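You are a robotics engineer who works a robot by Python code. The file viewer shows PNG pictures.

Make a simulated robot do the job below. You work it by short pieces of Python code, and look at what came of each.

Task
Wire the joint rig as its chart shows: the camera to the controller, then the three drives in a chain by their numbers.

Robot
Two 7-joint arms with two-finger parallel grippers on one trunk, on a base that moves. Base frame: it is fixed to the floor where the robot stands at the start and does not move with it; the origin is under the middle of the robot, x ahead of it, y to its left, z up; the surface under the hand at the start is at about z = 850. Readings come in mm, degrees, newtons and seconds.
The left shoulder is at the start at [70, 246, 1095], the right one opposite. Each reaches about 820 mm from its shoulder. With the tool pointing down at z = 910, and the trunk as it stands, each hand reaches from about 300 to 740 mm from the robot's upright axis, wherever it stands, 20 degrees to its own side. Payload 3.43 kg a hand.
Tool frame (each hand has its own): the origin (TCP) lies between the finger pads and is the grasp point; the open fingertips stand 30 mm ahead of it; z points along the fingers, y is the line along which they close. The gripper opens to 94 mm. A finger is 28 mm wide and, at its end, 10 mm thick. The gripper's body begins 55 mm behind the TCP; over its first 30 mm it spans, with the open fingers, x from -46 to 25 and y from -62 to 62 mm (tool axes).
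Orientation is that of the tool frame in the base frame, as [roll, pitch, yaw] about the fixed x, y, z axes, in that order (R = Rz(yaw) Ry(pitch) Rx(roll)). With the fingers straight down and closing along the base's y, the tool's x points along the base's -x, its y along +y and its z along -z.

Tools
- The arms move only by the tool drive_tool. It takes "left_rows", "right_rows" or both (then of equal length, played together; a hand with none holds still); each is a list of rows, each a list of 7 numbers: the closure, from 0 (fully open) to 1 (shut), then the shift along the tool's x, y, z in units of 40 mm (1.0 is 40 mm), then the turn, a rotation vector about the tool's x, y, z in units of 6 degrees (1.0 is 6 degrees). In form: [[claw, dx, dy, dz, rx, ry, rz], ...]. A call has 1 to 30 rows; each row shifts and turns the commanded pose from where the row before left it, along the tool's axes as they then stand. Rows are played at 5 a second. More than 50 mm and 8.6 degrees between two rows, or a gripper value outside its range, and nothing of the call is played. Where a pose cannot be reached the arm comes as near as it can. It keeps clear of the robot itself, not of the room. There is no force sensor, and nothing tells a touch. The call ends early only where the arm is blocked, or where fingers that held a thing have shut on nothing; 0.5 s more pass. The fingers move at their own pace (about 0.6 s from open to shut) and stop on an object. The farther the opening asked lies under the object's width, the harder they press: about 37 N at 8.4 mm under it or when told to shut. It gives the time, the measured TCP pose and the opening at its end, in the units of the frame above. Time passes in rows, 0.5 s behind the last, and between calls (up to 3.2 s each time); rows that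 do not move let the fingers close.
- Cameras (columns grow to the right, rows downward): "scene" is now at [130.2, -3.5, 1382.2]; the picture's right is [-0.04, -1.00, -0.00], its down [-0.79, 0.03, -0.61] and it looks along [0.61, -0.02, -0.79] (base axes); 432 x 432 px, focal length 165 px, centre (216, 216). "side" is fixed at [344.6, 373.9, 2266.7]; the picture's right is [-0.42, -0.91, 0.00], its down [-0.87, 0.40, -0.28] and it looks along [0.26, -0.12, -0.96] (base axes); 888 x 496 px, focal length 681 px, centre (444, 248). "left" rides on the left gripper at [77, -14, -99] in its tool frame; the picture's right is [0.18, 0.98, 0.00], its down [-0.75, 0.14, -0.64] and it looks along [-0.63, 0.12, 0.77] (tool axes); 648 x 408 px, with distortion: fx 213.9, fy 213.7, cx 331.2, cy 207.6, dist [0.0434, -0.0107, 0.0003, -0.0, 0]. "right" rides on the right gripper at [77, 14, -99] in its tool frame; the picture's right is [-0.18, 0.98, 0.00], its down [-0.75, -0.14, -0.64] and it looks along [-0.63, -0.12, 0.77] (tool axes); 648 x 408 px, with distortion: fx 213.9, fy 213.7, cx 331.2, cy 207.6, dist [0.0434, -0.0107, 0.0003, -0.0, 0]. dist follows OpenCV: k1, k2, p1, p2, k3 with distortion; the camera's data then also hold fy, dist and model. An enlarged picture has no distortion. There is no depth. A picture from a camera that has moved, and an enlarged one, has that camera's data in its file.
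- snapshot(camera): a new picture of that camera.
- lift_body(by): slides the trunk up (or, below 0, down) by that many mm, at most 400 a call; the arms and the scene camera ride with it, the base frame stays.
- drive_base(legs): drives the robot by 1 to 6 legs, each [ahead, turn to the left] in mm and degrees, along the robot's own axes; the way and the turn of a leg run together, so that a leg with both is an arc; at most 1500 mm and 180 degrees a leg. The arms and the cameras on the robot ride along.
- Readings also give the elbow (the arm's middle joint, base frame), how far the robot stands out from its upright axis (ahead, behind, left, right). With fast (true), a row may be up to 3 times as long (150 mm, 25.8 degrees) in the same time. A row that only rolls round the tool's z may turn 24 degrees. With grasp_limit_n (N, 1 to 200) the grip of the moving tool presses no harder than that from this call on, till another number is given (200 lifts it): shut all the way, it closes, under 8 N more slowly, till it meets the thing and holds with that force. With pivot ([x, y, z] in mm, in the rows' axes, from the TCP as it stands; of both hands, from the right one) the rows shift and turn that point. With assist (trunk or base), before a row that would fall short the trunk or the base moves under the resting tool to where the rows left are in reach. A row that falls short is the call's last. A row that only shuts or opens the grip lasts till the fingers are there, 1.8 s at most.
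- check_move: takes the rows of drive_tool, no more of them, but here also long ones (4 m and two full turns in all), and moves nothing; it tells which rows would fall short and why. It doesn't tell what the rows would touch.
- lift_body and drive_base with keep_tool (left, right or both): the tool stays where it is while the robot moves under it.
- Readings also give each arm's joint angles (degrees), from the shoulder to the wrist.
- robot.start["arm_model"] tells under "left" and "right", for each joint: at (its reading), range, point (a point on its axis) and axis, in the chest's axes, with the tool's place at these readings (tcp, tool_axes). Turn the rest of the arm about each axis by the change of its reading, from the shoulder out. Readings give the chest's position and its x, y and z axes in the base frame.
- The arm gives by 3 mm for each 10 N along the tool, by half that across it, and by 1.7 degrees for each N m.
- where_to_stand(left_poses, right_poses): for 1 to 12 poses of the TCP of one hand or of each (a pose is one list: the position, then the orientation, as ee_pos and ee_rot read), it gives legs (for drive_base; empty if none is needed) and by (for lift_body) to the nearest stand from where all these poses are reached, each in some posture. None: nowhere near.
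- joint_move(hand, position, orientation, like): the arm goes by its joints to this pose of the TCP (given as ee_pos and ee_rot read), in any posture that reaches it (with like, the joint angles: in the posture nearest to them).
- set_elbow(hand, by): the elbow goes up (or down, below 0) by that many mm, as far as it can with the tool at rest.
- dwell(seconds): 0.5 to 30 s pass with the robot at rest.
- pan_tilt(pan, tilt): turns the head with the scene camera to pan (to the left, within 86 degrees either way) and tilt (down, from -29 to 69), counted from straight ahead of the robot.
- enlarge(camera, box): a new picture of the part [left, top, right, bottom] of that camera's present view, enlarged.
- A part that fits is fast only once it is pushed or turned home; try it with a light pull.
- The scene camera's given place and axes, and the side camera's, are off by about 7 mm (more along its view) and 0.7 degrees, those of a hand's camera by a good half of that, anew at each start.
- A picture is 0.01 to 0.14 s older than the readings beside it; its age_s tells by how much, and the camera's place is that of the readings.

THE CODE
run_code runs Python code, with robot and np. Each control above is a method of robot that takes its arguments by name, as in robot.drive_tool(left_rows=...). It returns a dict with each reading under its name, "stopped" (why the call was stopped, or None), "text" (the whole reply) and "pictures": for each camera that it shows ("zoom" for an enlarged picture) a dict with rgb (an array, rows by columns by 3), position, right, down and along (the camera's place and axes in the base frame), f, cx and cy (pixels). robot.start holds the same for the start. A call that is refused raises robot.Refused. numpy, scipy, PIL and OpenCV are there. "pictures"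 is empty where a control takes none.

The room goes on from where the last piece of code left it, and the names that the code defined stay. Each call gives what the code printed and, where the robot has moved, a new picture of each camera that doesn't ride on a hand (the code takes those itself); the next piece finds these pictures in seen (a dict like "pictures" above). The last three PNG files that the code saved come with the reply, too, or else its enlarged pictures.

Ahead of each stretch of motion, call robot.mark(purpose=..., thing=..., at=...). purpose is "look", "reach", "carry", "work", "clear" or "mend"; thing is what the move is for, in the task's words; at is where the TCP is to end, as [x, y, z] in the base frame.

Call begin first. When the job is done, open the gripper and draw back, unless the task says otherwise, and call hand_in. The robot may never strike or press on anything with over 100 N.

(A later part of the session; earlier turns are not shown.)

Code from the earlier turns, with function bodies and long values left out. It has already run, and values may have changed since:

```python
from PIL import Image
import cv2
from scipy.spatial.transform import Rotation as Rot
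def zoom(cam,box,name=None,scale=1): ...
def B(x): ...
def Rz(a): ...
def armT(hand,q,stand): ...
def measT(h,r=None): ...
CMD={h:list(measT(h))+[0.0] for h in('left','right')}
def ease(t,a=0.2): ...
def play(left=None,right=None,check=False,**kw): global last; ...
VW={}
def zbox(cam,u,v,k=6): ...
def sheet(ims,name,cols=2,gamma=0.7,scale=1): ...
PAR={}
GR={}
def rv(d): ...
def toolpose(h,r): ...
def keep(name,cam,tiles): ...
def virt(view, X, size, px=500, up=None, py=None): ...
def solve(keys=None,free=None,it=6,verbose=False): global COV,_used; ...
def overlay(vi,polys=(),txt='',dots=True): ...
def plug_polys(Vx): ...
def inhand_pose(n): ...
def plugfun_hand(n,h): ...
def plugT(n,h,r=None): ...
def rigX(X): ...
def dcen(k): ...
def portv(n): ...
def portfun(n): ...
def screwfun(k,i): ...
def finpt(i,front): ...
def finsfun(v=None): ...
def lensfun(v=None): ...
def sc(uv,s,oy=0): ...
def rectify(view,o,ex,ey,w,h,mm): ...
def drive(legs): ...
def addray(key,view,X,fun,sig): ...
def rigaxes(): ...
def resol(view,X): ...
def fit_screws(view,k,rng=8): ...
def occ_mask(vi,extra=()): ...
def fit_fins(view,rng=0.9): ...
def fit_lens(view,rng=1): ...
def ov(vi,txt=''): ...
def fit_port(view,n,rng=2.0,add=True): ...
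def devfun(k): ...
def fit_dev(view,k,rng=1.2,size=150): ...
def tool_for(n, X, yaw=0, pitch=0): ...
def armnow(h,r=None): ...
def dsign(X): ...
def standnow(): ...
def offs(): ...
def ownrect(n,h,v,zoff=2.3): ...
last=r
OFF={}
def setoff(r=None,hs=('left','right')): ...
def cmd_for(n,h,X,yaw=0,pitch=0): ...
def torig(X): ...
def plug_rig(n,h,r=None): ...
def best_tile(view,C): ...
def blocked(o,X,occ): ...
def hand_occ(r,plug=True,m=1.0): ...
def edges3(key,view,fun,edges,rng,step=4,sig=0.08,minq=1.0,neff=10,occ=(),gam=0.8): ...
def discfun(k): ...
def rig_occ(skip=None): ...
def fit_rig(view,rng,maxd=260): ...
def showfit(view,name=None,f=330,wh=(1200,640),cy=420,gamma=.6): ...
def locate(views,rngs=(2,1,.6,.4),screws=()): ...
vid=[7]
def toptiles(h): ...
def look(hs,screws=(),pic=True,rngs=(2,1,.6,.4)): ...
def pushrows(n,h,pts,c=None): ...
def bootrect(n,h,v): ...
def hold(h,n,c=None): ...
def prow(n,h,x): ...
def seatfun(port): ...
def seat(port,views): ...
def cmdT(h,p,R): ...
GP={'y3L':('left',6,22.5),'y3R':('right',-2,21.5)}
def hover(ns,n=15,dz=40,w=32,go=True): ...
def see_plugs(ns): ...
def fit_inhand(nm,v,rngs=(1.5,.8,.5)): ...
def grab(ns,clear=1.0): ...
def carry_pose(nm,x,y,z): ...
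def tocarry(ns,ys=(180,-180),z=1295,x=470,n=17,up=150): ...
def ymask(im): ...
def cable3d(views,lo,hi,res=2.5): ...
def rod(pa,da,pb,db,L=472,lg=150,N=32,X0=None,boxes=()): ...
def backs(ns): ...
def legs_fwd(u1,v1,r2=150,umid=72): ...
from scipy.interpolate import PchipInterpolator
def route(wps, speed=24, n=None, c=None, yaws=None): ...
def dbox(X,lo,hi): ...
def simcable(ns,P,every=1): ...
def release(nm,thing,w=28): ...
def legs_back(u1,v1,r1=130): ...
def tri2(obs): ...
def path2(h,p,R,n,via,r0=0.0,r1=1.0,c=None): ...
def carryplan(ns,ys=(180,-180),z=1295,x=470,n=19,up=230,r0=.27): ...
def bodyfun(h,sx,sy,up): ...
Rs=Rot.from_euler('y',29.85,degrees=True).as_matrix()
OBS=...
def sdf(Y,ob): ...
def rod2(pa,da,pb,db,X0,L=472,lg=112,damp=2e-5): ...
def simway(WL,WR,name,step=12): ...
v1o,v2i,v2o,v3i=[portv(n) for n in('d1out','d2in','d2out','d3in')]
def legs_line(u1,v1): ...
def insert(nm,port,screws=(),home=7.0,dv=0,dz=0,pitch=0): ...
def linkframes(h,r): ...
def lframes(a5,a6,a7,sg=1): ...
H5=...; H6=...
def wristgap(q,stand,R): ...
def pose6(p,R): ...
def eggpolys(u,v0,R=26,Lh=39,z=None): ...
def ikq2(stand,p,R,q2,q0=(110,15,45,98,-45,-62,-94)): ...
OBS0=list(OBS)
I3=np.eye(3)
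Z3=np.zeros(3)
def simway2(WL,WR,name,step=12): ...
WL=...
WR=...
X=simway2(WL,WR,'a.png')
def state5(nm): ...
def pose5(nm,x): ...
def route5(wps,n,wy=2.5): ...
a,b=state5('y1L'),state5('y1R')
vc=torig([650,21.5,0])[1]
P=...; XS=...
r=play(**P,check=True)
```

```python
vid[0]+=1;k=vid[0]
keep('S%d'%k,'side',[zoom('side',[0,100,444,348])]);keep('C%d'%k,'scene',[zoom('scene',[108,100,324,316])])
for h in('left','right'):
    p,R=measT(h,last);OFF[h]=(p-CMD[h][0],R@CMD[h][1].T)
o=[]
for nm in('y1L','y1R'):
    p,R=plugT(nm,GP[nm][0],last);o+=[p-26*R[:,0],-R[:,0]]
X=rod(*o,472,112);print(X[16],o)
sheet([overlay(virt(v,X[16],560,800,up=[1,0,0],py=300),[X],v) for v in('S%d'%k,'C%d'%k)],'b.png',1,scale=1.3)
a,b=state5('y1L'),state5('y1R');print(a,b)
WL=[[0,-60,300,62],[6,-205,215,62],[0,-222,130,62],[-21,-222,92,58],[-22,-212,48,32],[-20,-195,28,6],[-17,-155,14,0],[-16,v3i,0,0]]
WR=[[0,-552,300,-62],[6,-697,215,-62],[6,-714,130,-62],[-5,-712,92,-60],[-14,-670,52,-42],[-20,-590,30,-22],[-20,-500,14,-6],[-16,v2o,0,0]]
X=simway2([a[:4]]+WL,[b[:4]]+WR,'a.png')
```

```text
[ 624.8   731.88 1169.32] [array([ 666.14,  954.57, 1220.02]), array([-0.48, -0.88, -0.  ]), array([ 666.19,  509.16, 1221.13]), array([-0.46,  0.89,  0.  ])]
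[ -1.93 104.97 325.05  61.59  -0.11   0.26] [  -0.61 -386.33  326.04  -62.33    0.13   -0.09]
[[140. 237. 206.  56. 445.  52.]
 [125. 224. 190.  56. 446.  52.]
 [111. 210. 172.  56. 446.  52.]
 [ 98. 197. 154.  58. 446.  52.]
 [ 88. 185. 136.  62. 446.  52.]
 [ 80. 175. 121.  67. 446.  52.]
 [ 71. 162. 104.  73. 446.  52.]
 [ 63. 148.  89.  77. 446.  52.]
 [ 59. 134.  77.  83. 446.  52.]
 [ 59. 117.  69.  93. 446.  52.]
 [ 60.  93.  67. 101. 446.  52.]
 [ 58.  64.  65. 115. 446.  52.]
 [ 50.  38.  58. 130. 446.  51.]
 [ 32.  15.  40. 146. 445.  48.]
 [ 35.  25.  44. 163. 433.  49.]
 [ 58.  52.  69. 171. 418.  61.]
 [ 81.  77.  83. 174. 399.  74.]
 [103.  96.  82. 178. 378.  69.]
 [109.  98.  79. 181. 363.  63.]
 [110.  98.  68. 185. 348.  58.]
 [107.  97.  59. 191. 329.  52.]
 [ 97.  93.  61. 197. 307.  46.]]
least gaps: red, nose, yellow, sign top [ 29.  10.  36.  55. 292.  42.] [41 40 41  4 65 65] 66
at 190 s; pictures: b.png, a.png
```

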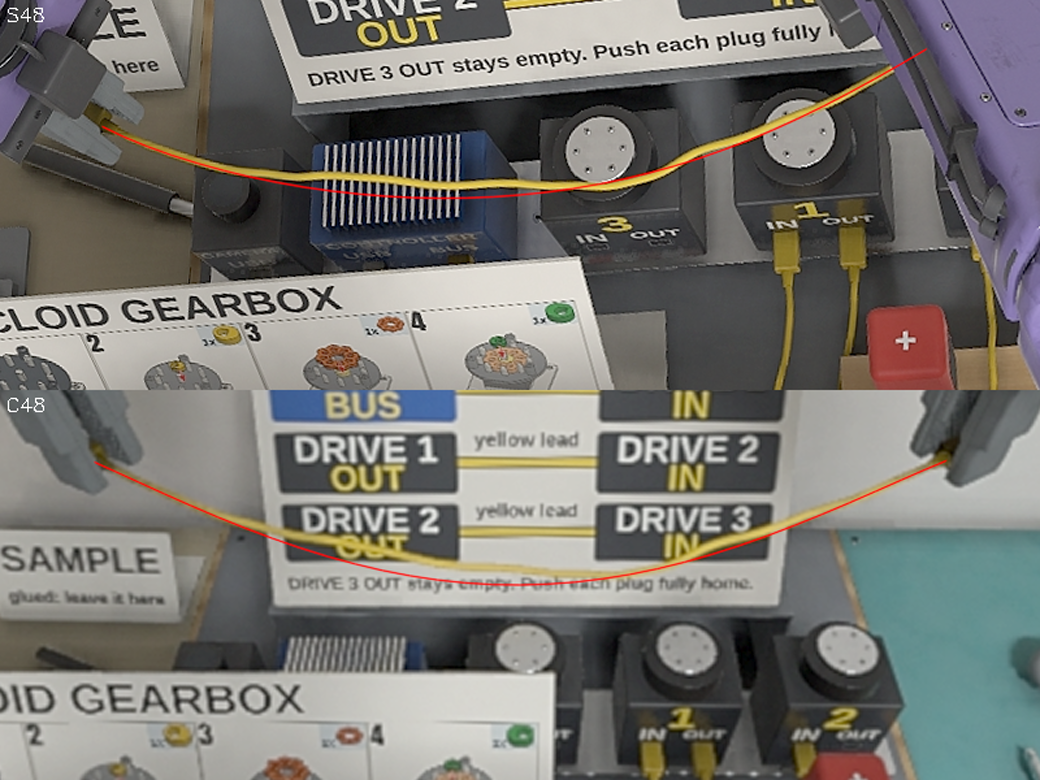

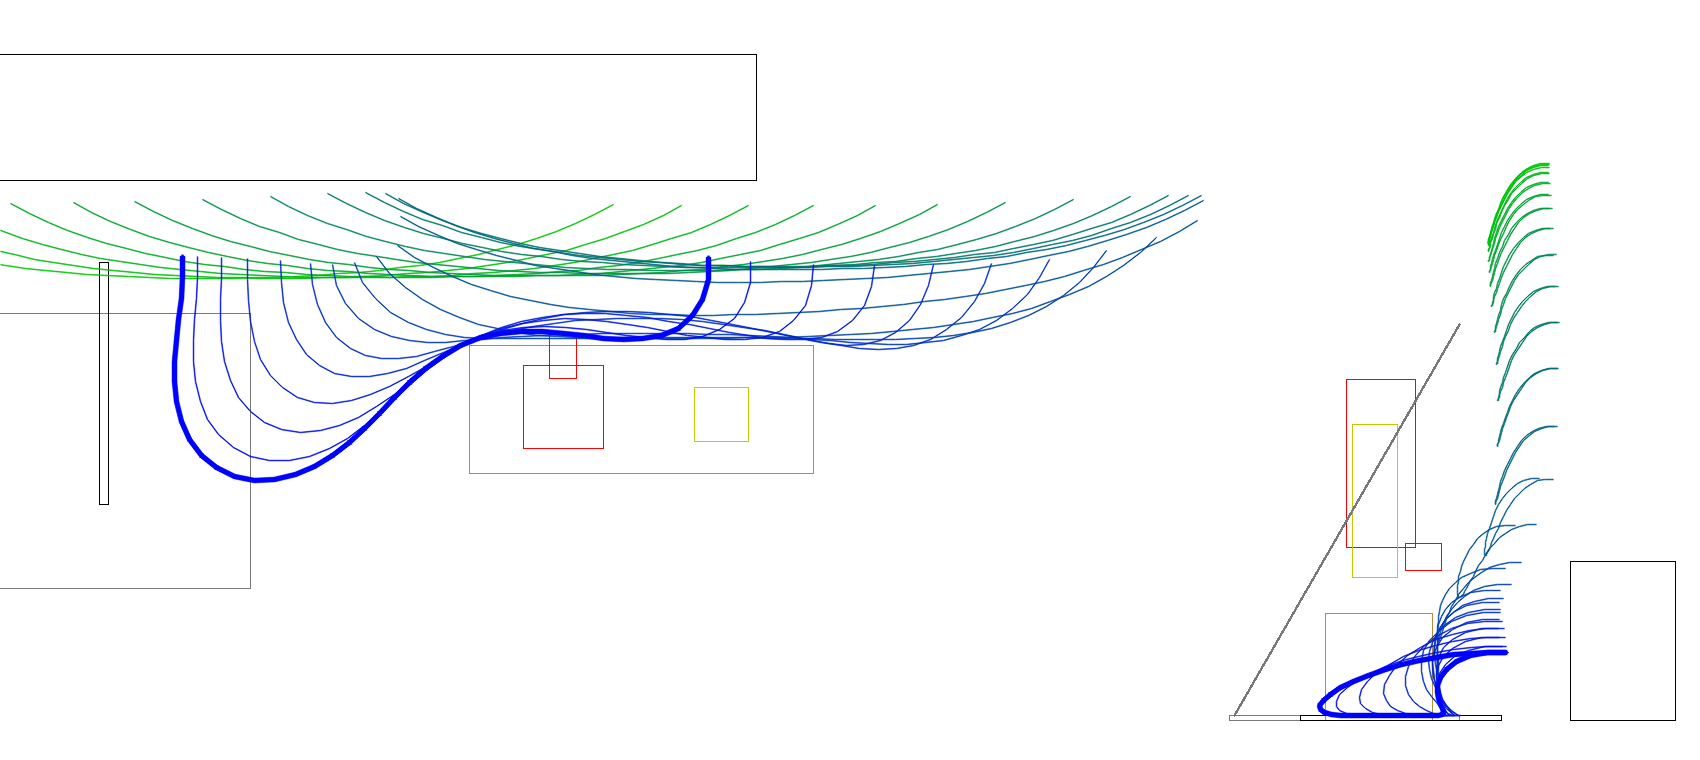

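```python
def surf(lo,hi,s=4):
    g=[np.linspace(a,b,max(2,int((b-a)/s)+1)) for a,b in zip(lo,hi)];X=np.stack(np.meshgrid(*g),-1).reshape(-1,3)
    return X[((X==lo)|(X==hi)).any(1)]
HP=np.vstack([surf((-14,-18.5,-55),(14,18.5,30)),surf((-14,-26,-55),(14,26,5)),surf((-24,-47,-90),(24,47,-55.5)),surf((-46,-15,-105),(0,15,-65)),surf((0,-37,-127),(103,37,-91))])
PP_=np.vstack([surf((-26,-8,-5.75),(0,8,5.75)),surf((0,-6,-4),(13,6,4),2)])
dvs=[(portv('d%din'%i)+portv('d%dout'%i))/2 for i in(1,2,3)]
def handgap(nm,p,R):
    q,Q=inhand_pose(nm);Xh=HP@R.T+p;Xp=(PP_@Q.T+q)@R.T+p;out=[]
    for X in(Xh,Xp):
        Y=np.array((X-PAR['rig'][:3])@rv([0,0,PAR['rig'][3]]));d=[]
        for c in dvs:
            d.append(dbox(Y,(.45,c-48,-45),(90,c+48,61)).min())
            for u0,r,z in((3.5,42,83.4),(13.5,32,88.8)): d.append(np.hypot(np.maximum(np.hypot(Y[:,0]-u0-r,Y[:,1]-c)-r,0),np.maximum(Y[:,2]-z,0)).min())
        out.append(min(d))
    out.append(sdf(Xh,(np.array([453.5,711,853.5]),Rs,(-8,0,-20),(2.5,420,301.3)))[0].min())
    out.append(min(dbox(Xh,(531,515,960),(577,559,1077)).min(),dbox(Xh,(570,530,950),(594,545,968)).min(),dbox(Xh,(535,434,940),(565,464,1047)).min()))
    return np.round(out,1)
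st=standnow()
WL=[[0,-60,300,62],[6,-205,215,62],[0,-224,135,62],[-22,-226,97,58],[-24,-224,50,32],[-21,-218,32,6]]
WR=[[0,-552,300,-62],[6,-697,215,-62],[6,-716,135,-62],[-5,-716,97,-60],[-14,-682,54,-42],[-20,-613,34,-22]]
P,XS=route5({'y1L':WL,'y1R':WR},28)
for a,b in zip(XS['y1L'],XS['y1R']):
    p,R=pose5('y1L',a);print(a[:4].round(),'hand-rig,plug-rig,sign,drivers',handgap('y1L',p,R),handgap('y1R',*pose5('y1R',b)),[wristgap(ikq2(st,p,R,q2)[0],st,R).min() for q2 in(0,10,20)])
r=play(**P,check=True)
print()
for X in([-20,-200,28,0,1.5,0],[-18,-180,22,0,2,0],[-17,-165,17,0,2,0],[-17,-150,12,0,2,0],[-16,-135,6,0,2,0],[-16,v3i,0,0,2,0],[-13,v3i,0,0,1,0],[-10,v3i,0,0,0,0]):
    p,R=pose5('y1L',np.array(X,float));print(X,handgap('y1L',p,R),[wristgap(ikq2(st,p,R,q2)[0],st,R).min() for q2 in(-5,0,5,10,15,20)])
```

```text
between backs [445, 445, 446, 446, 446, 446, 446, 446, 446, 446, 446, 446, 446, 446, 446, 447, 447, 446, 445, 446, 440, 432, 423, 412, 400, 391, 385, 383]
[ -2. 102. 325.  62.] hand-rig,plug-rig,sign,drivers [288.5 299.2 107.3 404.5] [233.8 231.6 227.8 156.1] [np.float64(257.4), np.float64(257.5), np.float64(257.5)]
[ -2.  92. 325.  62.] hand-rig,plug-rig,sign,drivers [283.  293.3 107.1 395.5] [233.4 231.4 236.  156.9] [np.float64(257.2), np.float64(257.3), np.float64(257.3)]
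[ -2.  76. 324.  62.] hand-rig,plug-rig,sign,drivers [274.2 283.5 106.4 380.6] [232.3 230.7 249.6 159.1] [np.float64(256.5), np.float64(256.5), np.float64(256.6)]
[ -2.  53. 322.  62.] hand-rig,plug-rig,sign,drivers [262.1 270.2 104.6 359.9] [230.  229.3 268.5 164. ] [np.float64(254.6), np.float64(254.6), np.float64(254.7)]
[ -1.  27. 318.  62.] hand-rig,plug-rig,sign,drivers [247.8 255.  101.5 335.4] [227.1 227.3 291.  172.4] [np.float64(251.3), np.float64(251.3), np.float64(251.2)]
[ -1.   1. 314.  62.] hand-rig,plug-rig,sign,drivers [234.6 240.   97.6 311.2] [224.9 226.4 313.5 180.1] [np.float64(246.9), np.float64(246.9), np.float64(246.8)]
[ -1. -25. 308.  62.] hand-rig,plug-rig,sign,drivers [223.  226.5  93.  287.5] [224.3 227.2 335.9 181.4] [np.float64(241.9), np.float64(241.9), np.float64(241.8)]
[ -0. -50. 303.  62.] hand-rig,plug-rig,sign,drivers [213.  214.7  88.1 264.5] [226.  230.2 358.1 185.9] [np.float64(236.4), np.float64(236.4), np.float64(236.4)]
[  0. -75. 296.  62.] hand-rig,plug-rig,sign,drivers [203.  204.4  82.6 241.6] [229.7 234.9 378.5 193.3] [np.float64(230.3), np.float64(230.3), np.float64(230.2)]
[   1. -102.  287.   62.] hand-rig,plug-rig,sign,drivers [192.1 193.2  75.1 216.7] [234.1 240.3 399.2 203.6] [np.float64(221.9), np.float64(222.0), np.float64(222.1)]
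[   3. -129.  275.   62.] hand-rig,plug-rig,sign,drivers [180.3 180.6  66.  190.4] [239.8 247.3 420.4 216.3] [np.float64(211.4), np.float64(211.5), np.float64(211.3)]
[   4. -155.  261.   62.] hand-rig,plug-rig,sign,drivers [167.1 166.8  61.1 164.2] [246.5 255.  440.8 230. ] [np.float64(199.3), np.float64(199.5), np.float64(198.7)]
[   5. -178.  246.   62.] hand-rig,plug-rig,sign,drivers [154.3 152.2  63.  140.2] [252.9 262.3 458.7 242.6] [np.float64(202.9), np.float64(189.9), np.float64(188.2)]
[   6. -196.  229.   62.] hand-rig,plug-rig,sign,drivers [136.6 137.2  67.7 120.6] [257.2 267.3 472.2 252.4] [np.float64(203.4), np.float64(180.4), np.float64(180.0)]
[   6. -207.  210.   62.] hand-rig,plug-rig,sign,drivers [116.9 118.5  69.1 107.2] [257.3 268.1 479.7 257.7] [np.float64(177.8), np.float64(164.7), np.float64(164.2)]
[   5. -215.  186.   62.] hand-rig,plug-rig,sign,drivers [91.9 93.8 67.  97.9] [254.4 265.8 484.6 255.7] [np.float64(143.4), np.float64(142.9), np.float64(142.4)]
Traceback (most recent call last):
  File "code99", line 23, in <module>
    p,R=pose5('y1L',a);print(a[:4].round(),'hand-rig,plug-rig,sign,drivers',handgap('y1L',p,R),handgap('y1R',*pose5('y1R',b)),[wristgap(ikq2(st,p,R,q2)[0],st,R).min() for q2 in(0,10,20)])
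                                                                                                                               ~~~~~~~~^^^^^^^^^^^^^^^^^^^^^^^^^
  File "code78", line 29, in wristgap
    X=Hh@Fk.T+P[5];X=X[X[:,1]>709];d,_=sdf(X,(np.array([453.5,711,853.5]),Rs,(-30,0,-20),(2.5,420,301.3)));out.append(d.min())
                                                                                                                      ~~~~~^^
ValueError: zero-size array to reduction operation minimum which has no identity
at 190 s; pictures: none, as the robot has not moved
```

```python
def wristgap2(q,stand,R,pw=None):
    P,A=armT('left',q,stand);F=lframes(A[4],A[5],-R[:,2]);out=[]
    if pw is not None: P=P+pw-P[5]
    for Hh,Fk in zip((H5,H6),F):
        X=Hh@Fk.T+P[5];d,_=sdf(X,(np.array([453.5,711,853.5]),Rs,(-30,0,-20),(2.5,420,301.3)));out.append(d.min())
    a=A[4]*np.sign(A[4]@(P[3]-P[5]))
    return round(float(min(out)),1),round(min(dsign(P[5]+a*s) for s in np.arange(40,300,5.)))
print(H5.min(0),H5.max(0),H6.min(0),H6.max(0))
for a,b in list(zip(XS['y1L'],XS['y1R']))[15:]:
    p,R=pose5('y1L',a);print(a[:4].round(),handgap('y1L',p,R),handgap('y1R',*pose5('y1R',b)),[wristgap2(ikq2(st,p,R,q2)[0],st,R) for q2 in(-5,5,15)])
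r=play(**P,check=True)
print()
for X in([-20,-200,28,0,1.5,0],[-18,-180,22,0,2,0],[-17,-165,17,0,2,0],[-17,-150,12,0,2,0],[-16,-135,6,0,2,0],[-16,v3i,0,0,2,0],[-13,v3i,0,0,1,0],[-10,v3i,0,0,0,0]):
    p,R=pose5('y1L',np.array(X,float));print(np.round(X),handgap('y1L',p,R),[wristgap2(ikq2(st,p,R,q2)[0],st,R) for q2 in(-5,0,5,10,15,20)])
```

```text
[-39.  -40.  -52.5] [109.5  60.5  90. ] [-60.  -38.5 -52.5] [40.5 60.5 57. ]
[   5. -215.  186.   62.] [91.9 93.8 67.  97.9] [254.4 265.8 484.6 255.7] [(142.7, 202), (141.4, 173), (139.5, 173)]
[   3. -221.  158.   62.] [63.8 66.5 54.3 91.9] [250.  260.8 488.4 248.6] [(121.4, 177), (117.8, 151), (117.3, 150)]
[  -1. -224.  132.   62.] [38.8 43.5 51.1 79.5] [243.5 254.9 489.3 241.6] [(100.9, 153), (94.1, 129), (93.6, 129)]
[ -16. -226.  109.   60.] [24.7 32.2 42.1 56.6] [238.2 250.1 488.  232.9] [(78.0, 130), (70.5, 108), (70.1, 108)]
[ -23. -226.   89.   56.] [22.7 26.4 41.  49. ] [232.7 247.1 486.6 226.5] [(63.0, 111), (51.4, 89), (51.0, 89)]
[ -23. -225.   71.   48.] [20.4 12.4 43.6 49.8] [217.6 238.  479.4 215.4] [(52.2, 95), (34.8, 73), (34.5, 72)]
[ -24. -225.   56.   37.] [24.2 10.4 45.3 48.5] [198.6 225.3 467.9 201.7] [(44.9, 82), (21.4, 59), (21.0, 58)]
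[ -24. -224.   47.   29.] [24.8 10.1 45.1 50.9] [182.1 212.3 452.6 188.5] [(39.9, 73), (13.0, 50), (12.6, 50)]
[ -23. -222.   39.   21.] [27.7  9.6 40.5 57. ] [164.7 196.6 435.  173.4] [(36.3, 67), (6.7, 43), (6.3, 43)]
[ -23. -220.   35.   14.] [29.9  9.  39.1 57.6] [149.4 181.  418.  155.4] [(32.8, 63), (3.1, 39), (2.7, 39)]
[ -22. -219.   33.   10.] [31.1  8.4 39.7 57.7] [138.4 168.8 404.8 141.8] [(30.4, 61), (1.8, 37), (1.3, 37)]
[ -21. -218.   32.    7.] [31.8  8.  40.5 58.3] [132.  161.1 396.6 133.4] [(29.1, 61), (1.4, 37), (1.1, 37)]
[ -21. -218.   32.    6.] [32.1  7.9 40.8 58.6] [129.9 158.5 393.8 130.6] [(28.6, 61), (1.4, 37), (1.2, 37)]
left_rows 28 max mm 29.83093240767552 max deg 10.148236789672277
right_rows 28 max mm 29.83274990140739 max deg 7.193626265741429
every row is in reach

[ -20. -200.   28.    0.    2.    0.] [31.2  7.4 31.3 76.1] [(14.1, 59), (12.9, 56), (15.6, 49), (0.9, 35), (0.7, 35), (0.5, 35)]
[ -18 -180   22    0    2    0] [24.7  5.3 26.7 95.2] [(6.5, 58), (6.7, 56), (6.5, 53), (-2.1, 31), (-2.4, 31), (-2.6, 31)]
[ -17 -165   17    0    2    0] [ 20.9   4.3  29.8 109.4] [(5.5, 56), (6.7, 55), (6.3, 53), (6.1, 48), (-6.1, 27), (-6.3, 27)]
[ -17 -150   12    0    2    0] [ 18.5   4.3  32.2 123.5] [(5.0, 54), (5.4, 53), (6.6, 51), (7.0, 49), (-9.9, 23), (-9.8, 23)]
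[ -16 -135    6    0    2    0] [ 16.3   3.3  36.1 138. ] [(4.8, 51), (6.6, 51), (8.1, 50), (9.0, 48), (8.7, 42), (-14.3, 18)]
[ -16. -124.    0.    0.    2.    0.] [ 15.7   3.3  39.1 148.7] [(3.5, 48), (5.4, 48), (7.8, 47), (9.3, 46), (8.9, 42), (-16.1, 13)]
[ -13. -124.    0.    0.    1.    0.] [ 14.2   0.4  40.2 149.1] [(2.6, 48), (4.7, 47), (7.3, 47), (8.8, 46), (8.4, 42), (-16.2, 13)]
[ -10. -124.    0.    0.    0.    0.] [ 12.7   0.   41.3 149.6] [(1.9, 47), (4.1, 47), (6.6, 46), (8.4, 45), (7.9, 41), (-16.2, 12)]
at 190 s; pictures: scene, side
```

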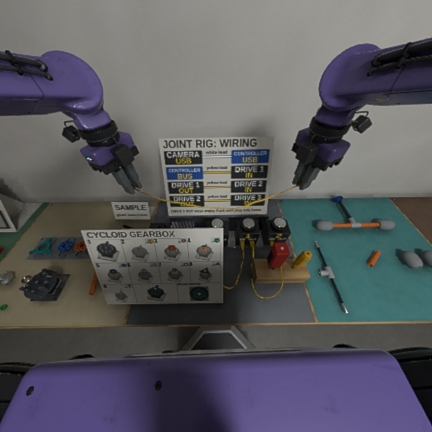

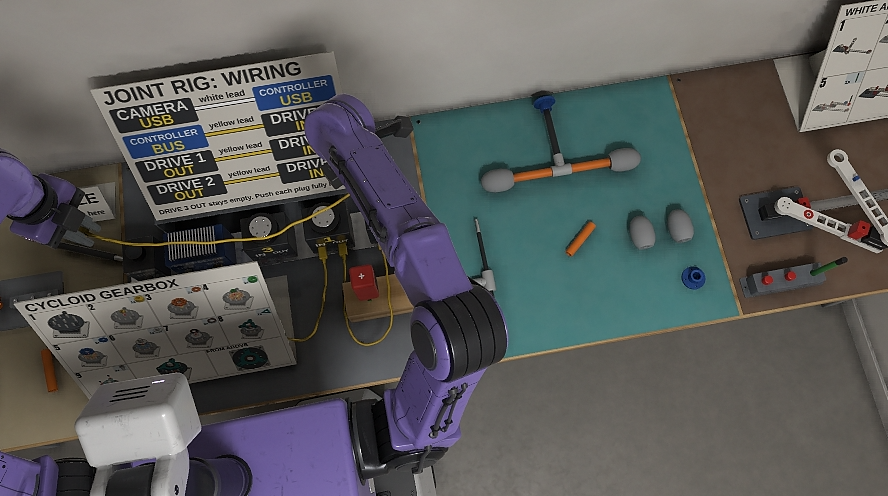

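```python
WL=[[0,-60,300,62],[6,-205,215,61],[0,-224,135,56],[-22,-226,97,44],[-24,-224,52,18,1]]
WR=[[0,-552,300,-62],[6,-697,215,-62],[6,-714,135,-60],[-3,-708,97,-56],[-14,-668,54,-40]]
P,XS=route5({'y1L':WL,'y1R':WR},26,wy=3.5)
print(np.min([handgap('y1L',*pose5('y1L',a)) for a in XS['y1L']],0))
r=play(**P,check=True)
if 'every row' in r['text']:
    robot.mark(purpose='carry',thing='yellow lead to DRIVE 2 OUT and DRIVE 3 IN',at=B(tool_for('y1L',[-16,v3i,0])[0]).tolist())
    play(**P)
    vs=look(['left'],[('left','1'),('left','3')]);setoff(hs=['left']);print(plug_rig('y1L','left'))
    p,R=toolpose('left',last);print(wristgap2(np.array(last['left_joint angles']),standnow(),R,p-190*R[:,2]))
    sheet([zoom('scene',[200,180,330,310])['rgb']],'b.png',1,scale=2)
```

```text
between backs [445, 445, 446, 446, 446, 446, 446, 446, 446, 446, 447, 447, 447, 447, 446, 446, 446, 446, 445, 443, 441, 435, 429, 424, 421, 420]
[27.7 10.  36.7 48.6]
left_rows 26 max mm 29.72366737921538 max deg 6.437162022804118
right_rows 26 max mm 29.98139121764556 max deg 4.022082527057027
every row is in reach
t 195.9 stopped None chest [ 194.26  733.9  1248.7 ] base [372.8, 665.3, -13.2]
  left [630.   638.55 973.7 ] err [1.13 0.02 1.13] rot [-0.08 -0.31  0.06] w 14.9 q [113. -13.  49.  79. -27. -64. -80.] elb [ 524.  901. 1343.]
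  right [647.31 218.51 976.3 ] err [2.03 2.34 0.31] rot [0.12 0.28 0.12] w 14.9 q [ 151.   78.    8.   95.  -61.  -78. -109.] elb [ 333.  208. 1289.]
('dev3', 'L49') 15 0.07 | ('dev1', 'L49') 21 0.12 | ('disc1', 'L49') 50 0.11 | 
left true-cmd [1.6  0.31 1.19] [-0.04 -0.08  0.12]
(array([ -22.83, -224.99,   53.36]), array([-0.15,  0.79, 18.09]))
(44.9, 86)
at 196 s; pictures: scene, side, a.png, b.png
```

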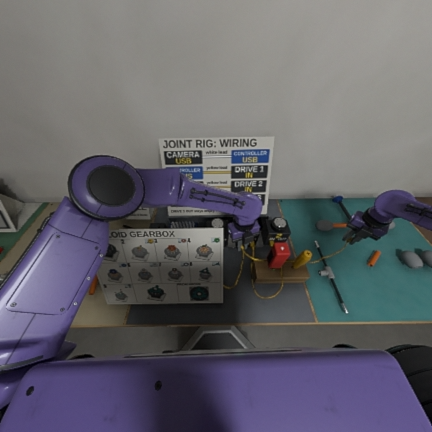

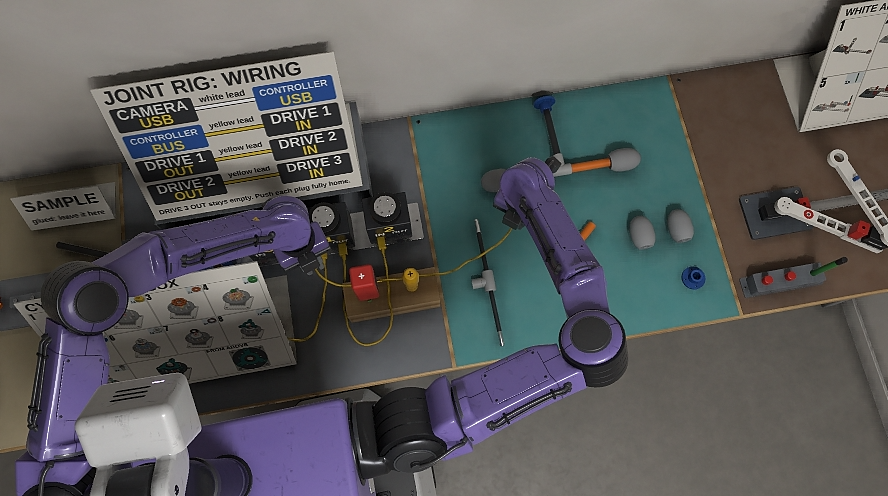

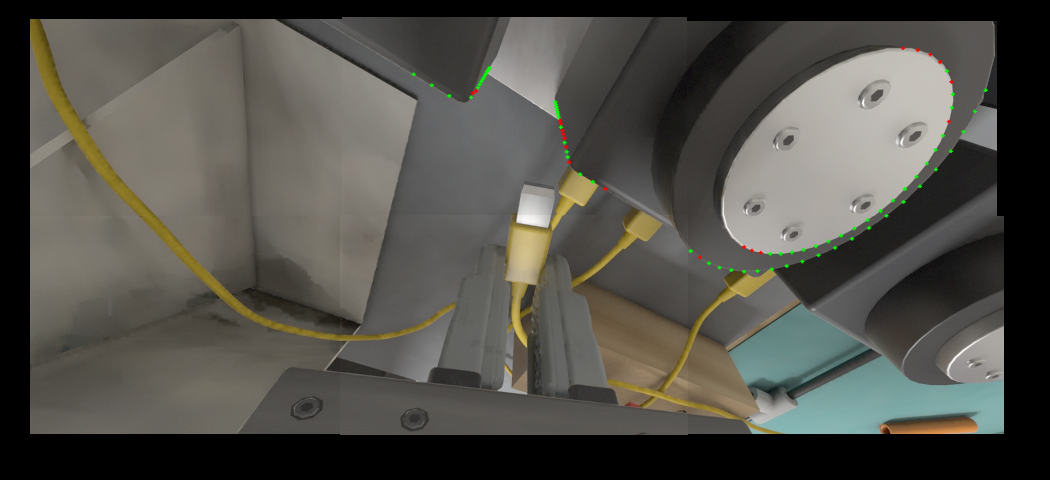

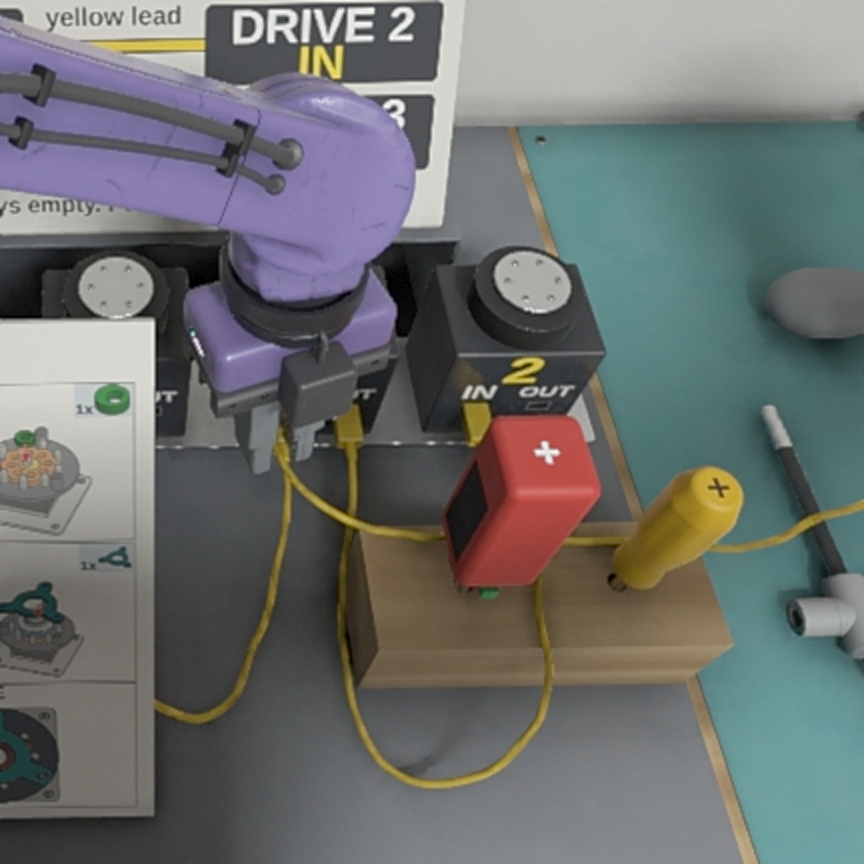

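```python
print(v1o,v2i,v2o,v3i,portv('d1in'),portv('d3out'))
p,R=measT('right',last);OFF['right']=(p-CMD['right'][0],R@CMD['right'][1].T)
WL=[[-22,-200,33,3,2.5],[-19,-155,15,0,3],[-17.5,v3i,0.5,0,2.5]]
WR=[[-18,-600,35,-24],[-21,-500,17,-7],[-18.5,v2o-1,0,0]]
P,XS=route5({'y1L':WL,'y1R':WR},17,wy=3.5)
print(np.min([handgap('y1L',*pose5('y1L',a)) for a in XS['y1L']],0),np.min([handgap('y1R',*pose5('y1R',a)) for a in XS['y1R']],0))
r=play(**P,check=True)
if 'every row' in r['text']:
    play(**P)
    vs=look(['left','right'],[('left','3'),('right','2')]);setoff();print(plug_rig('y1L','left'),plug_rig('y1R','right'))
    p,R=toolpose('left',last);print(wristgap2(np.array(last['left_joint angles']),standnow(),R,p-190*R[:,2]))
    sheet([zoom('scene',[180,170,330,320])['rgb']],'c.png',1,scale=2)
```

```text
-290.86925983882963 -373.8732621172965 -415.85320190132126 -123.90537799231328 -248.88932005480487 -165.88531777633807
between backs [417, 413, 407, 400, 393, 386, 378, 370, 363, 355, 346, 336, 325, 314, 303, 295, 293]
[15.4  4.8 24.3 58.1] [ 21.2   6.  215.8  23. ]
left_rows 17 max mm 8.995601863938846 max deg 4.121766076229114
right_rows 17 max mm 19.11162450080193 max deg 3.653522250744493
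every row is in reach
t 199.9 stopped None chest [ 194.07  733.44 1248.3 ] base [372.8, 665.3, -13.2]
  left [635.65 748.15 920.6 ] err [1.72 0.06 0.09] rot [-0.17 -0.19 -0.05] w 14.9 q [ 109.    3.   45.   91.  -40.  -60. -101.] elb [ 538.  980. 1320.]
  right [638.27 456.01 921.3 ] err [1.36 2.61 0.6 ] rot [0.43 0.21 0.41] w 14.9 q [ 123.   51.   26.  115.  -72.  -55. -113.] elb [ 450.  275. 1329.]
('devctl', 'L50') 20 0.03 | ('dev3', 'L50') 8 0.09 | ('disc3', 'L50') 34 0.16 | ('dev1', 'R50') 6 0.15 | ('dev2', 'R50') 9 0.04 | ('disc2', 'R50') 37 0.09 | 
left true-cmd [ 0.82 -0.03  1.23] [-0.06 -0.1  -0.09]
right true-cmd [1.71 2.36 0.81] [0.43 0.11 0.35]
(array([ -18.26, -124.36,    0.55]), array([-0.01,  2.47, -0.21])) (array([ -18.75, -416.61,    0.56]), array([ 0.31, -0.17,  0.23]))
(6.0, 48)
at 200 s; pictures: scene, side, a.png, b.png, c.png
```

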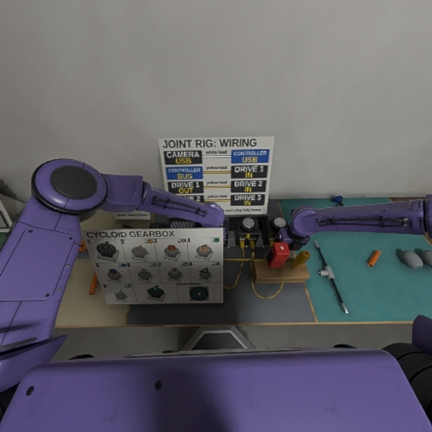

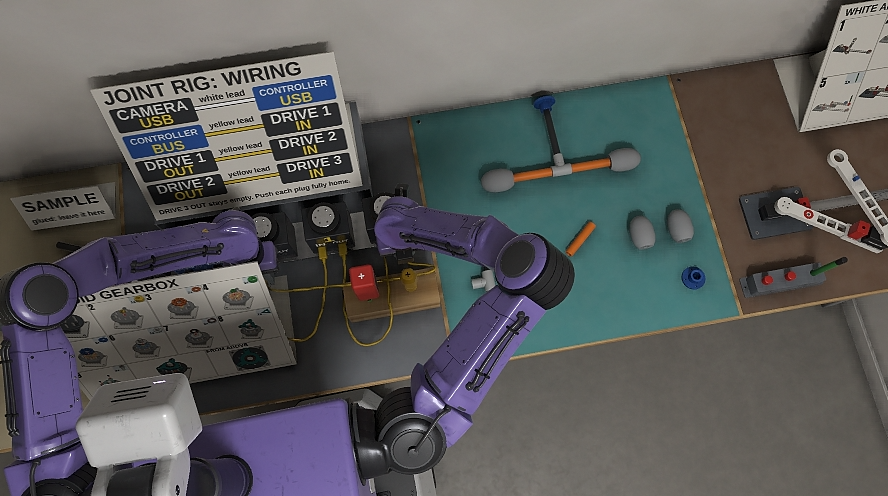

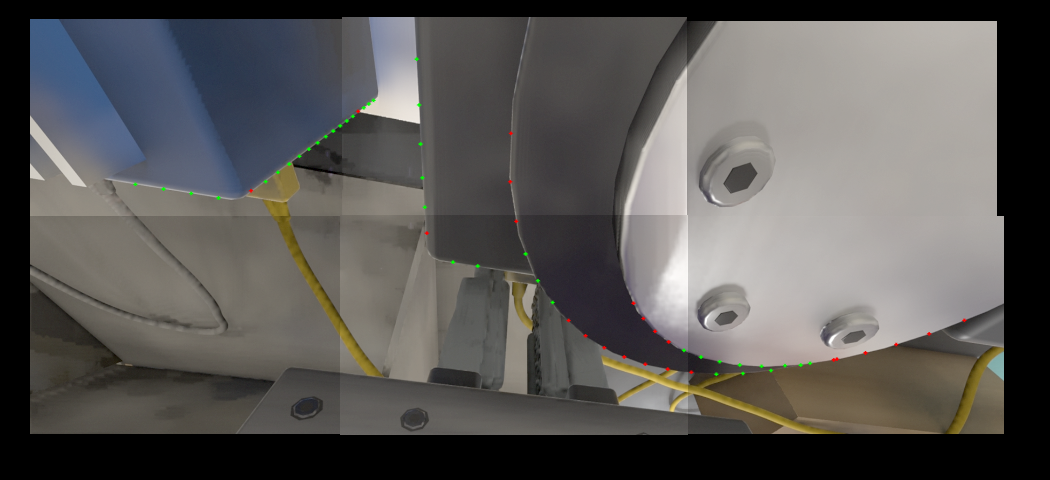

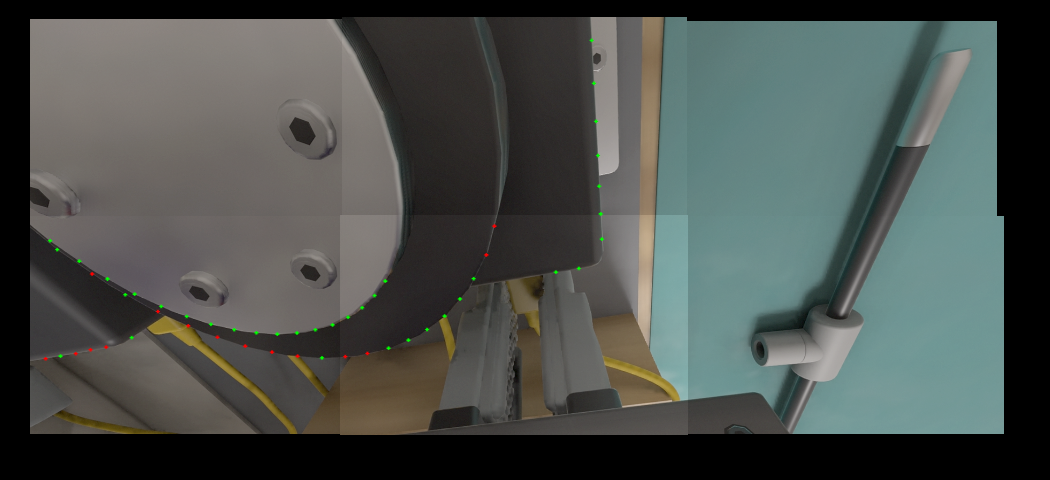

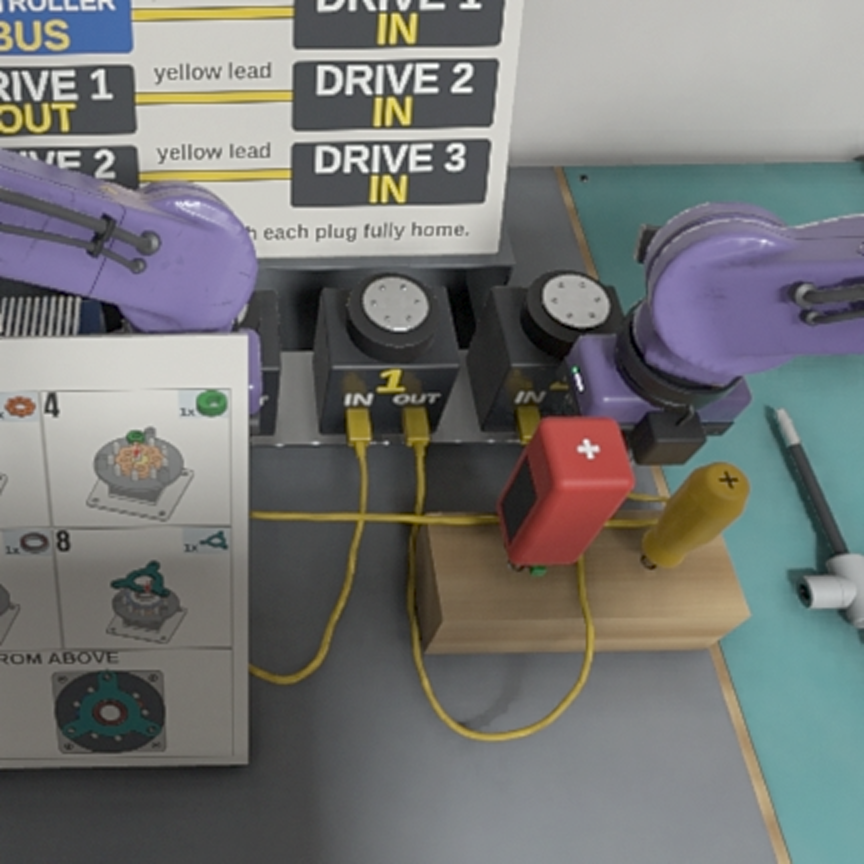

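```python
ims=[]
for nm,vv in(('y1L',('L47','L49','L50')),('y1R',('R43','R47','R50'))):
    h=GP[nm][0]
    for v in vv:
        p,R=plugT(nm,h,VW[v]['r']);ims.append(overlay(virt(v,p-15*R[:,0],48,450),plug_polys(plugfun_hand(nm,h)(v))[:2],v))
sheet(ims,'a.png',3,gamma=.55)
sheet([zoom('side',[330,220,478,330])['rgb'],zoom('side',[190,200,338,310])['rgb']],'b.png',2)
for h in('left','right'): print(PAR['e_%s_%s'%(h,last['time'])],COV['e_%s_%s'%(h,last['time'])])
print([(k,len(GR[k]) if hasattr(GR[k],'__len__') else '') for k in GR if k[1] in('L50','R50')])
print({k:PAR[k] for k in PAR if k.startswith('dp_') or k.startswith('seat')})
```

```text
[-0.74 -0.07  0.57  0.    0.05 -0.06] [0.11 0.11 0.15 0.08 0.08 0.08]
[ 0.71 -0.52  0.08 -0.01  0.02 -0.05] [0.12 0.12 0.15 0.08 0.09 0.06]
[(('d3s3', 'L50'), 9), (('d3s4', 'L50'), 9), (('d3s5', 'L50'), 9), (('d2s2', 'R50'), 9), (('d2s3', 'R50'), 9), (('d2s4', 'R50'), 9), (('devctl', 'L50'), 11), (('dev3', 'L50'), 11), (('disc3', 'L50'), 11), (('dev1', 'R50'), 11), (('dev2', 'R50'), 11), (('disc2', 'R50'), 11)]
{'dp_cam': array([0.02, 0.01]), 'dp_usb': array([-0.01, -0.  ]), 'dp_bus': array([ 0., -0.]), 'dp_d3in': array([-0.01,  0.  ]), 'dp_d3out': array([0., 0.]), 'dp_d1in': array([-0.01, -0.01]), 'dp_d1out': array([ 0., -0.]), 'dp_d2in': array([ 0., -0.]), 'dp_d2out': array([ 0.01, -0.  ]), 'seat_cam': array([ 0.28, -0.  ,  0.  , -0.03,  0.  , -0.41]), 'seat_usb': array([0.22, 0.  , 0.  , 0.01, 0.  , 0.12]), 'seat_bus': array([ 0.48, -0.  , -0.  , -0.02, -0.  , -0.33]), 'seat_d1in': array([ 0.26, -0.  ,  0.  , -0.  ,  0.  , -0.08]), 'seat_d2in': array([ 0.19,  0.  , -0.  ,  0.  ,  0.  ,  0.04]), 'seat_d1out': array([ 0.25, -0.  , -0.  , -0.  ,  0.  , -0.04])}
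at 200 s; pictures: a.png, b.png
```

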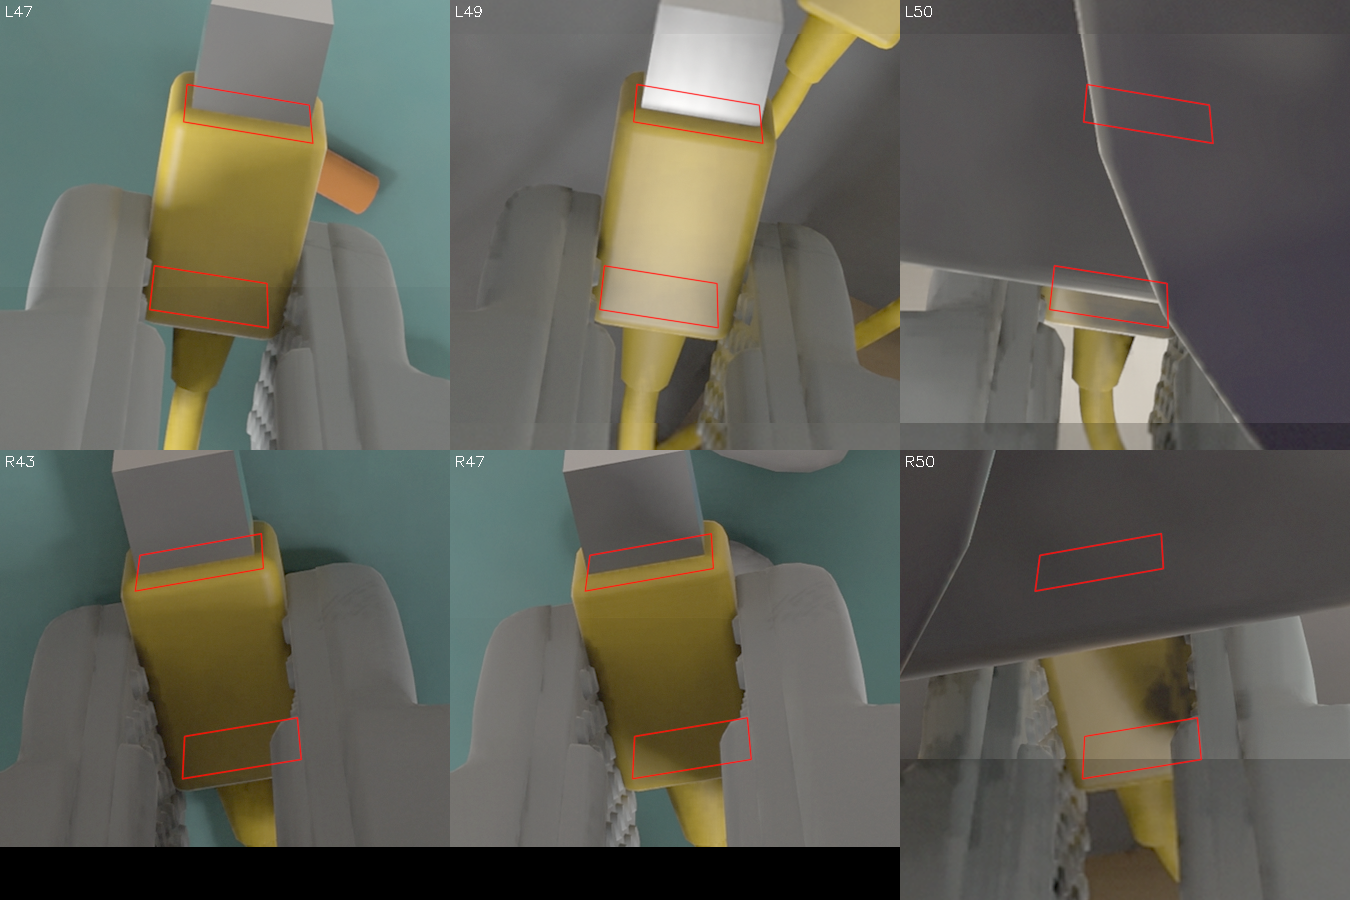

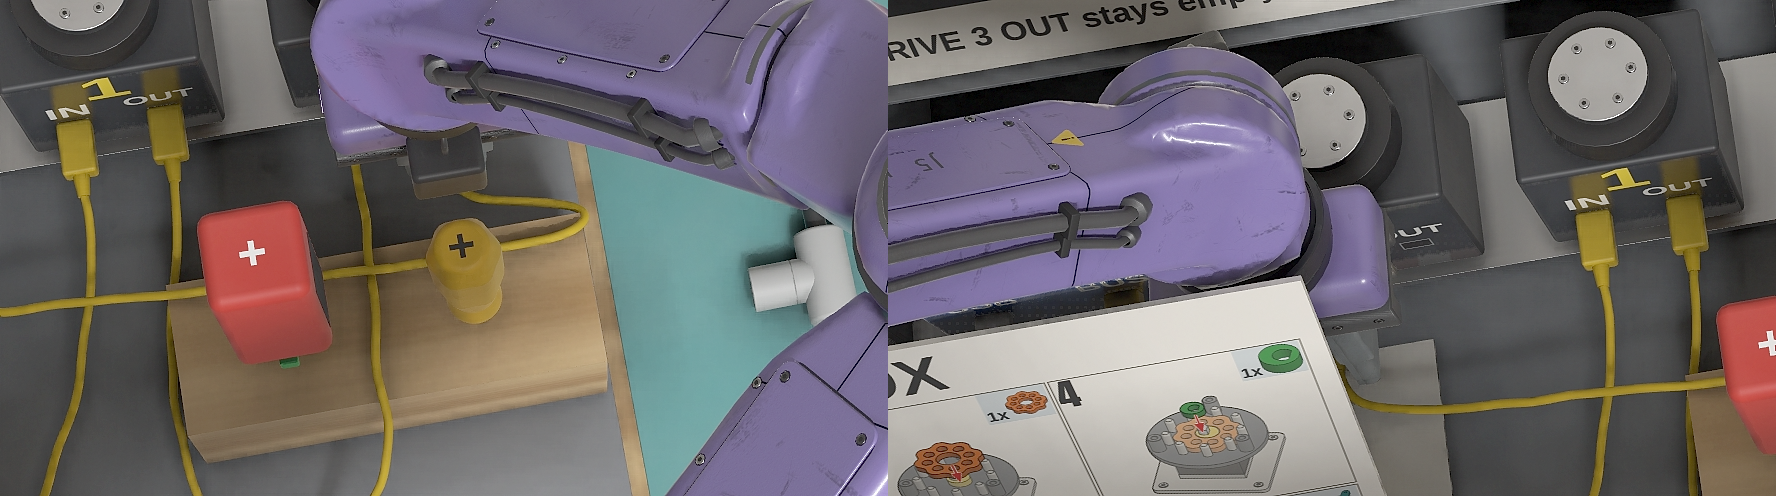

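```python
insert('y1R','d2out',[('right','2')])
```

```text
t 201.1 stopped None chest [ 193.12  733.92 1248.8 ] base [372.8, 665.3, -13.2]
  left [634.21 749.33 922.  ] err [0.28 1.23 1.49] rot [-0.17 -0.29 -0.05] w 14.9 q [ 109.    3.   45.   91.  -40.  -60. -101.] elb [ 538.  980. 1320.]
  right [647.72 457.   920.8 ] err [-0.01  2.66  0.6 ] rot [0.14 0.05 0.31] w 14.9 q [ 121.   49.   27.  112.  -70.  -55. -113.] elb [ 457.  285. 1331.]
('dev1', 'R51') 5 0.15 | ('dev2', 'R51') 10 0.07 | ('disc2', 'R51') 46 0.09 | 
entry (array([  -9.84, -416.1 ,    0.34]), array([-0.24,  0.13, -0.15]))
t 202.7 stopped None chest [ 194.81  734.97 1249.1 ] base [373.1, 665.2, -13.2]
  left [635.92 749.88 922.9 ] err [2.   1.78 2.39] rot [-0.07 -0.19 -0.06] w 14.9 q [ 109.    3.   45.   91.  -41.  -60. -101.] elb [ 543.  981. 1325.]
  right [658.42 456.36 921.1 ] err [4.39 2.04 0.9 ] rot [ 0.23 -0.26  0.12] w 14.9 q [ 120.   49.   29.  111.  -70.  -55. -114.] elb [ 461.  287. 1330.]
Traceback (most recent call last):
  File "code104", line 1, in <module>
    insert('y1R','d2out',[('right','2')])
    ~~~~~~^^^^^^^^^^^^^^^^^^^^^^^^^^^^^^^
  File "code74", line 10, in insert
    look([h],screws);print('after the pull',plug_rig(nm,h))
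    ~~~~^^^^^^^^^^^^
  File "code39", line 11, in look
    locate(vs,rngs,[(v,k) for v in vs for hh,k in screws if hh==VW[v]['cam']])
    ~~~~~~^^^^^^^^^^^^^^^^^^^^^^^^^^^^^^^^^^^^^^^^^^^^^^^^^^^^^^^^^^^^^^^^^^^^
ValueError: zero-size array to reduction operation maximum which has no identity
at 203 s; pictures: scene, side, a.png
```

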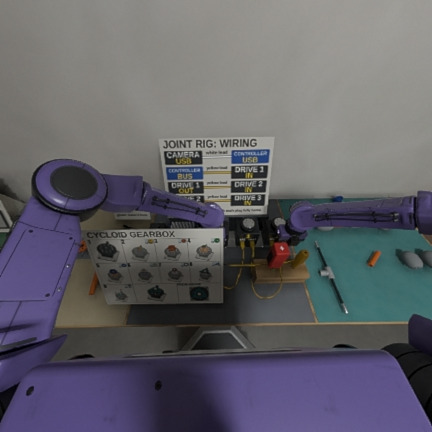

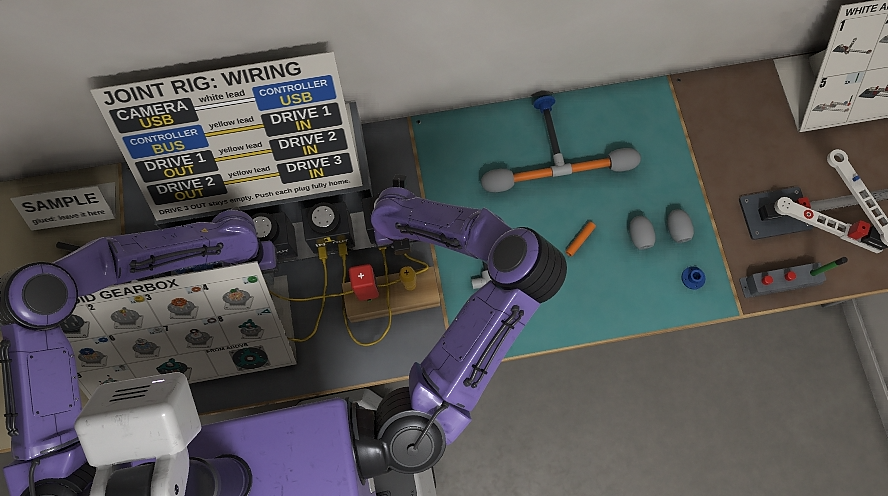

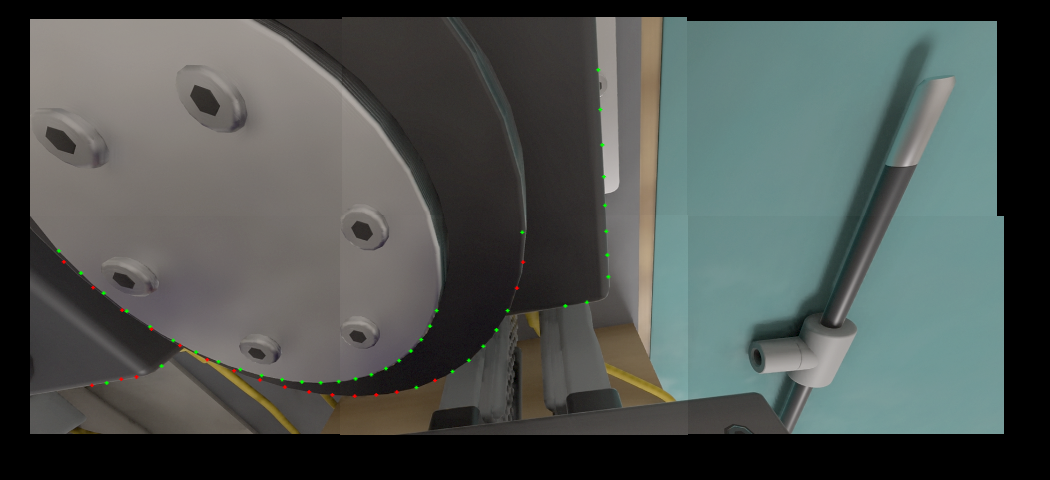

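```python
print(vid,[(k) for k in GR if k[1]=='R52'])
for k in GR:
    if k[1]=='R52': print(k,{a:np.shape(b) for a,b in GR[k].items() if hasattr(b,'shape')})
print(plug_rig('y1R','right'),PAR['e_right_%s'%last['time']],COV.get('e_right_%s'%last['time']))
try: showfit('R52','a.png',wh=(1050,480),cy=330)
except Exception as e: print(e)
sheet([zoom('side',[330,220,478,330])['rgb'],zoom('side',[230,240,378,350])['rgb']],'b.png',2)
```

```text
[52] []
(array([   1.  , -415.33,    0.56]), array([-0.07, -0.28, -0.22])) [0. 0. 0. 0. 0. 0.] None
at 203 s; pictures: a.png, b.png
```

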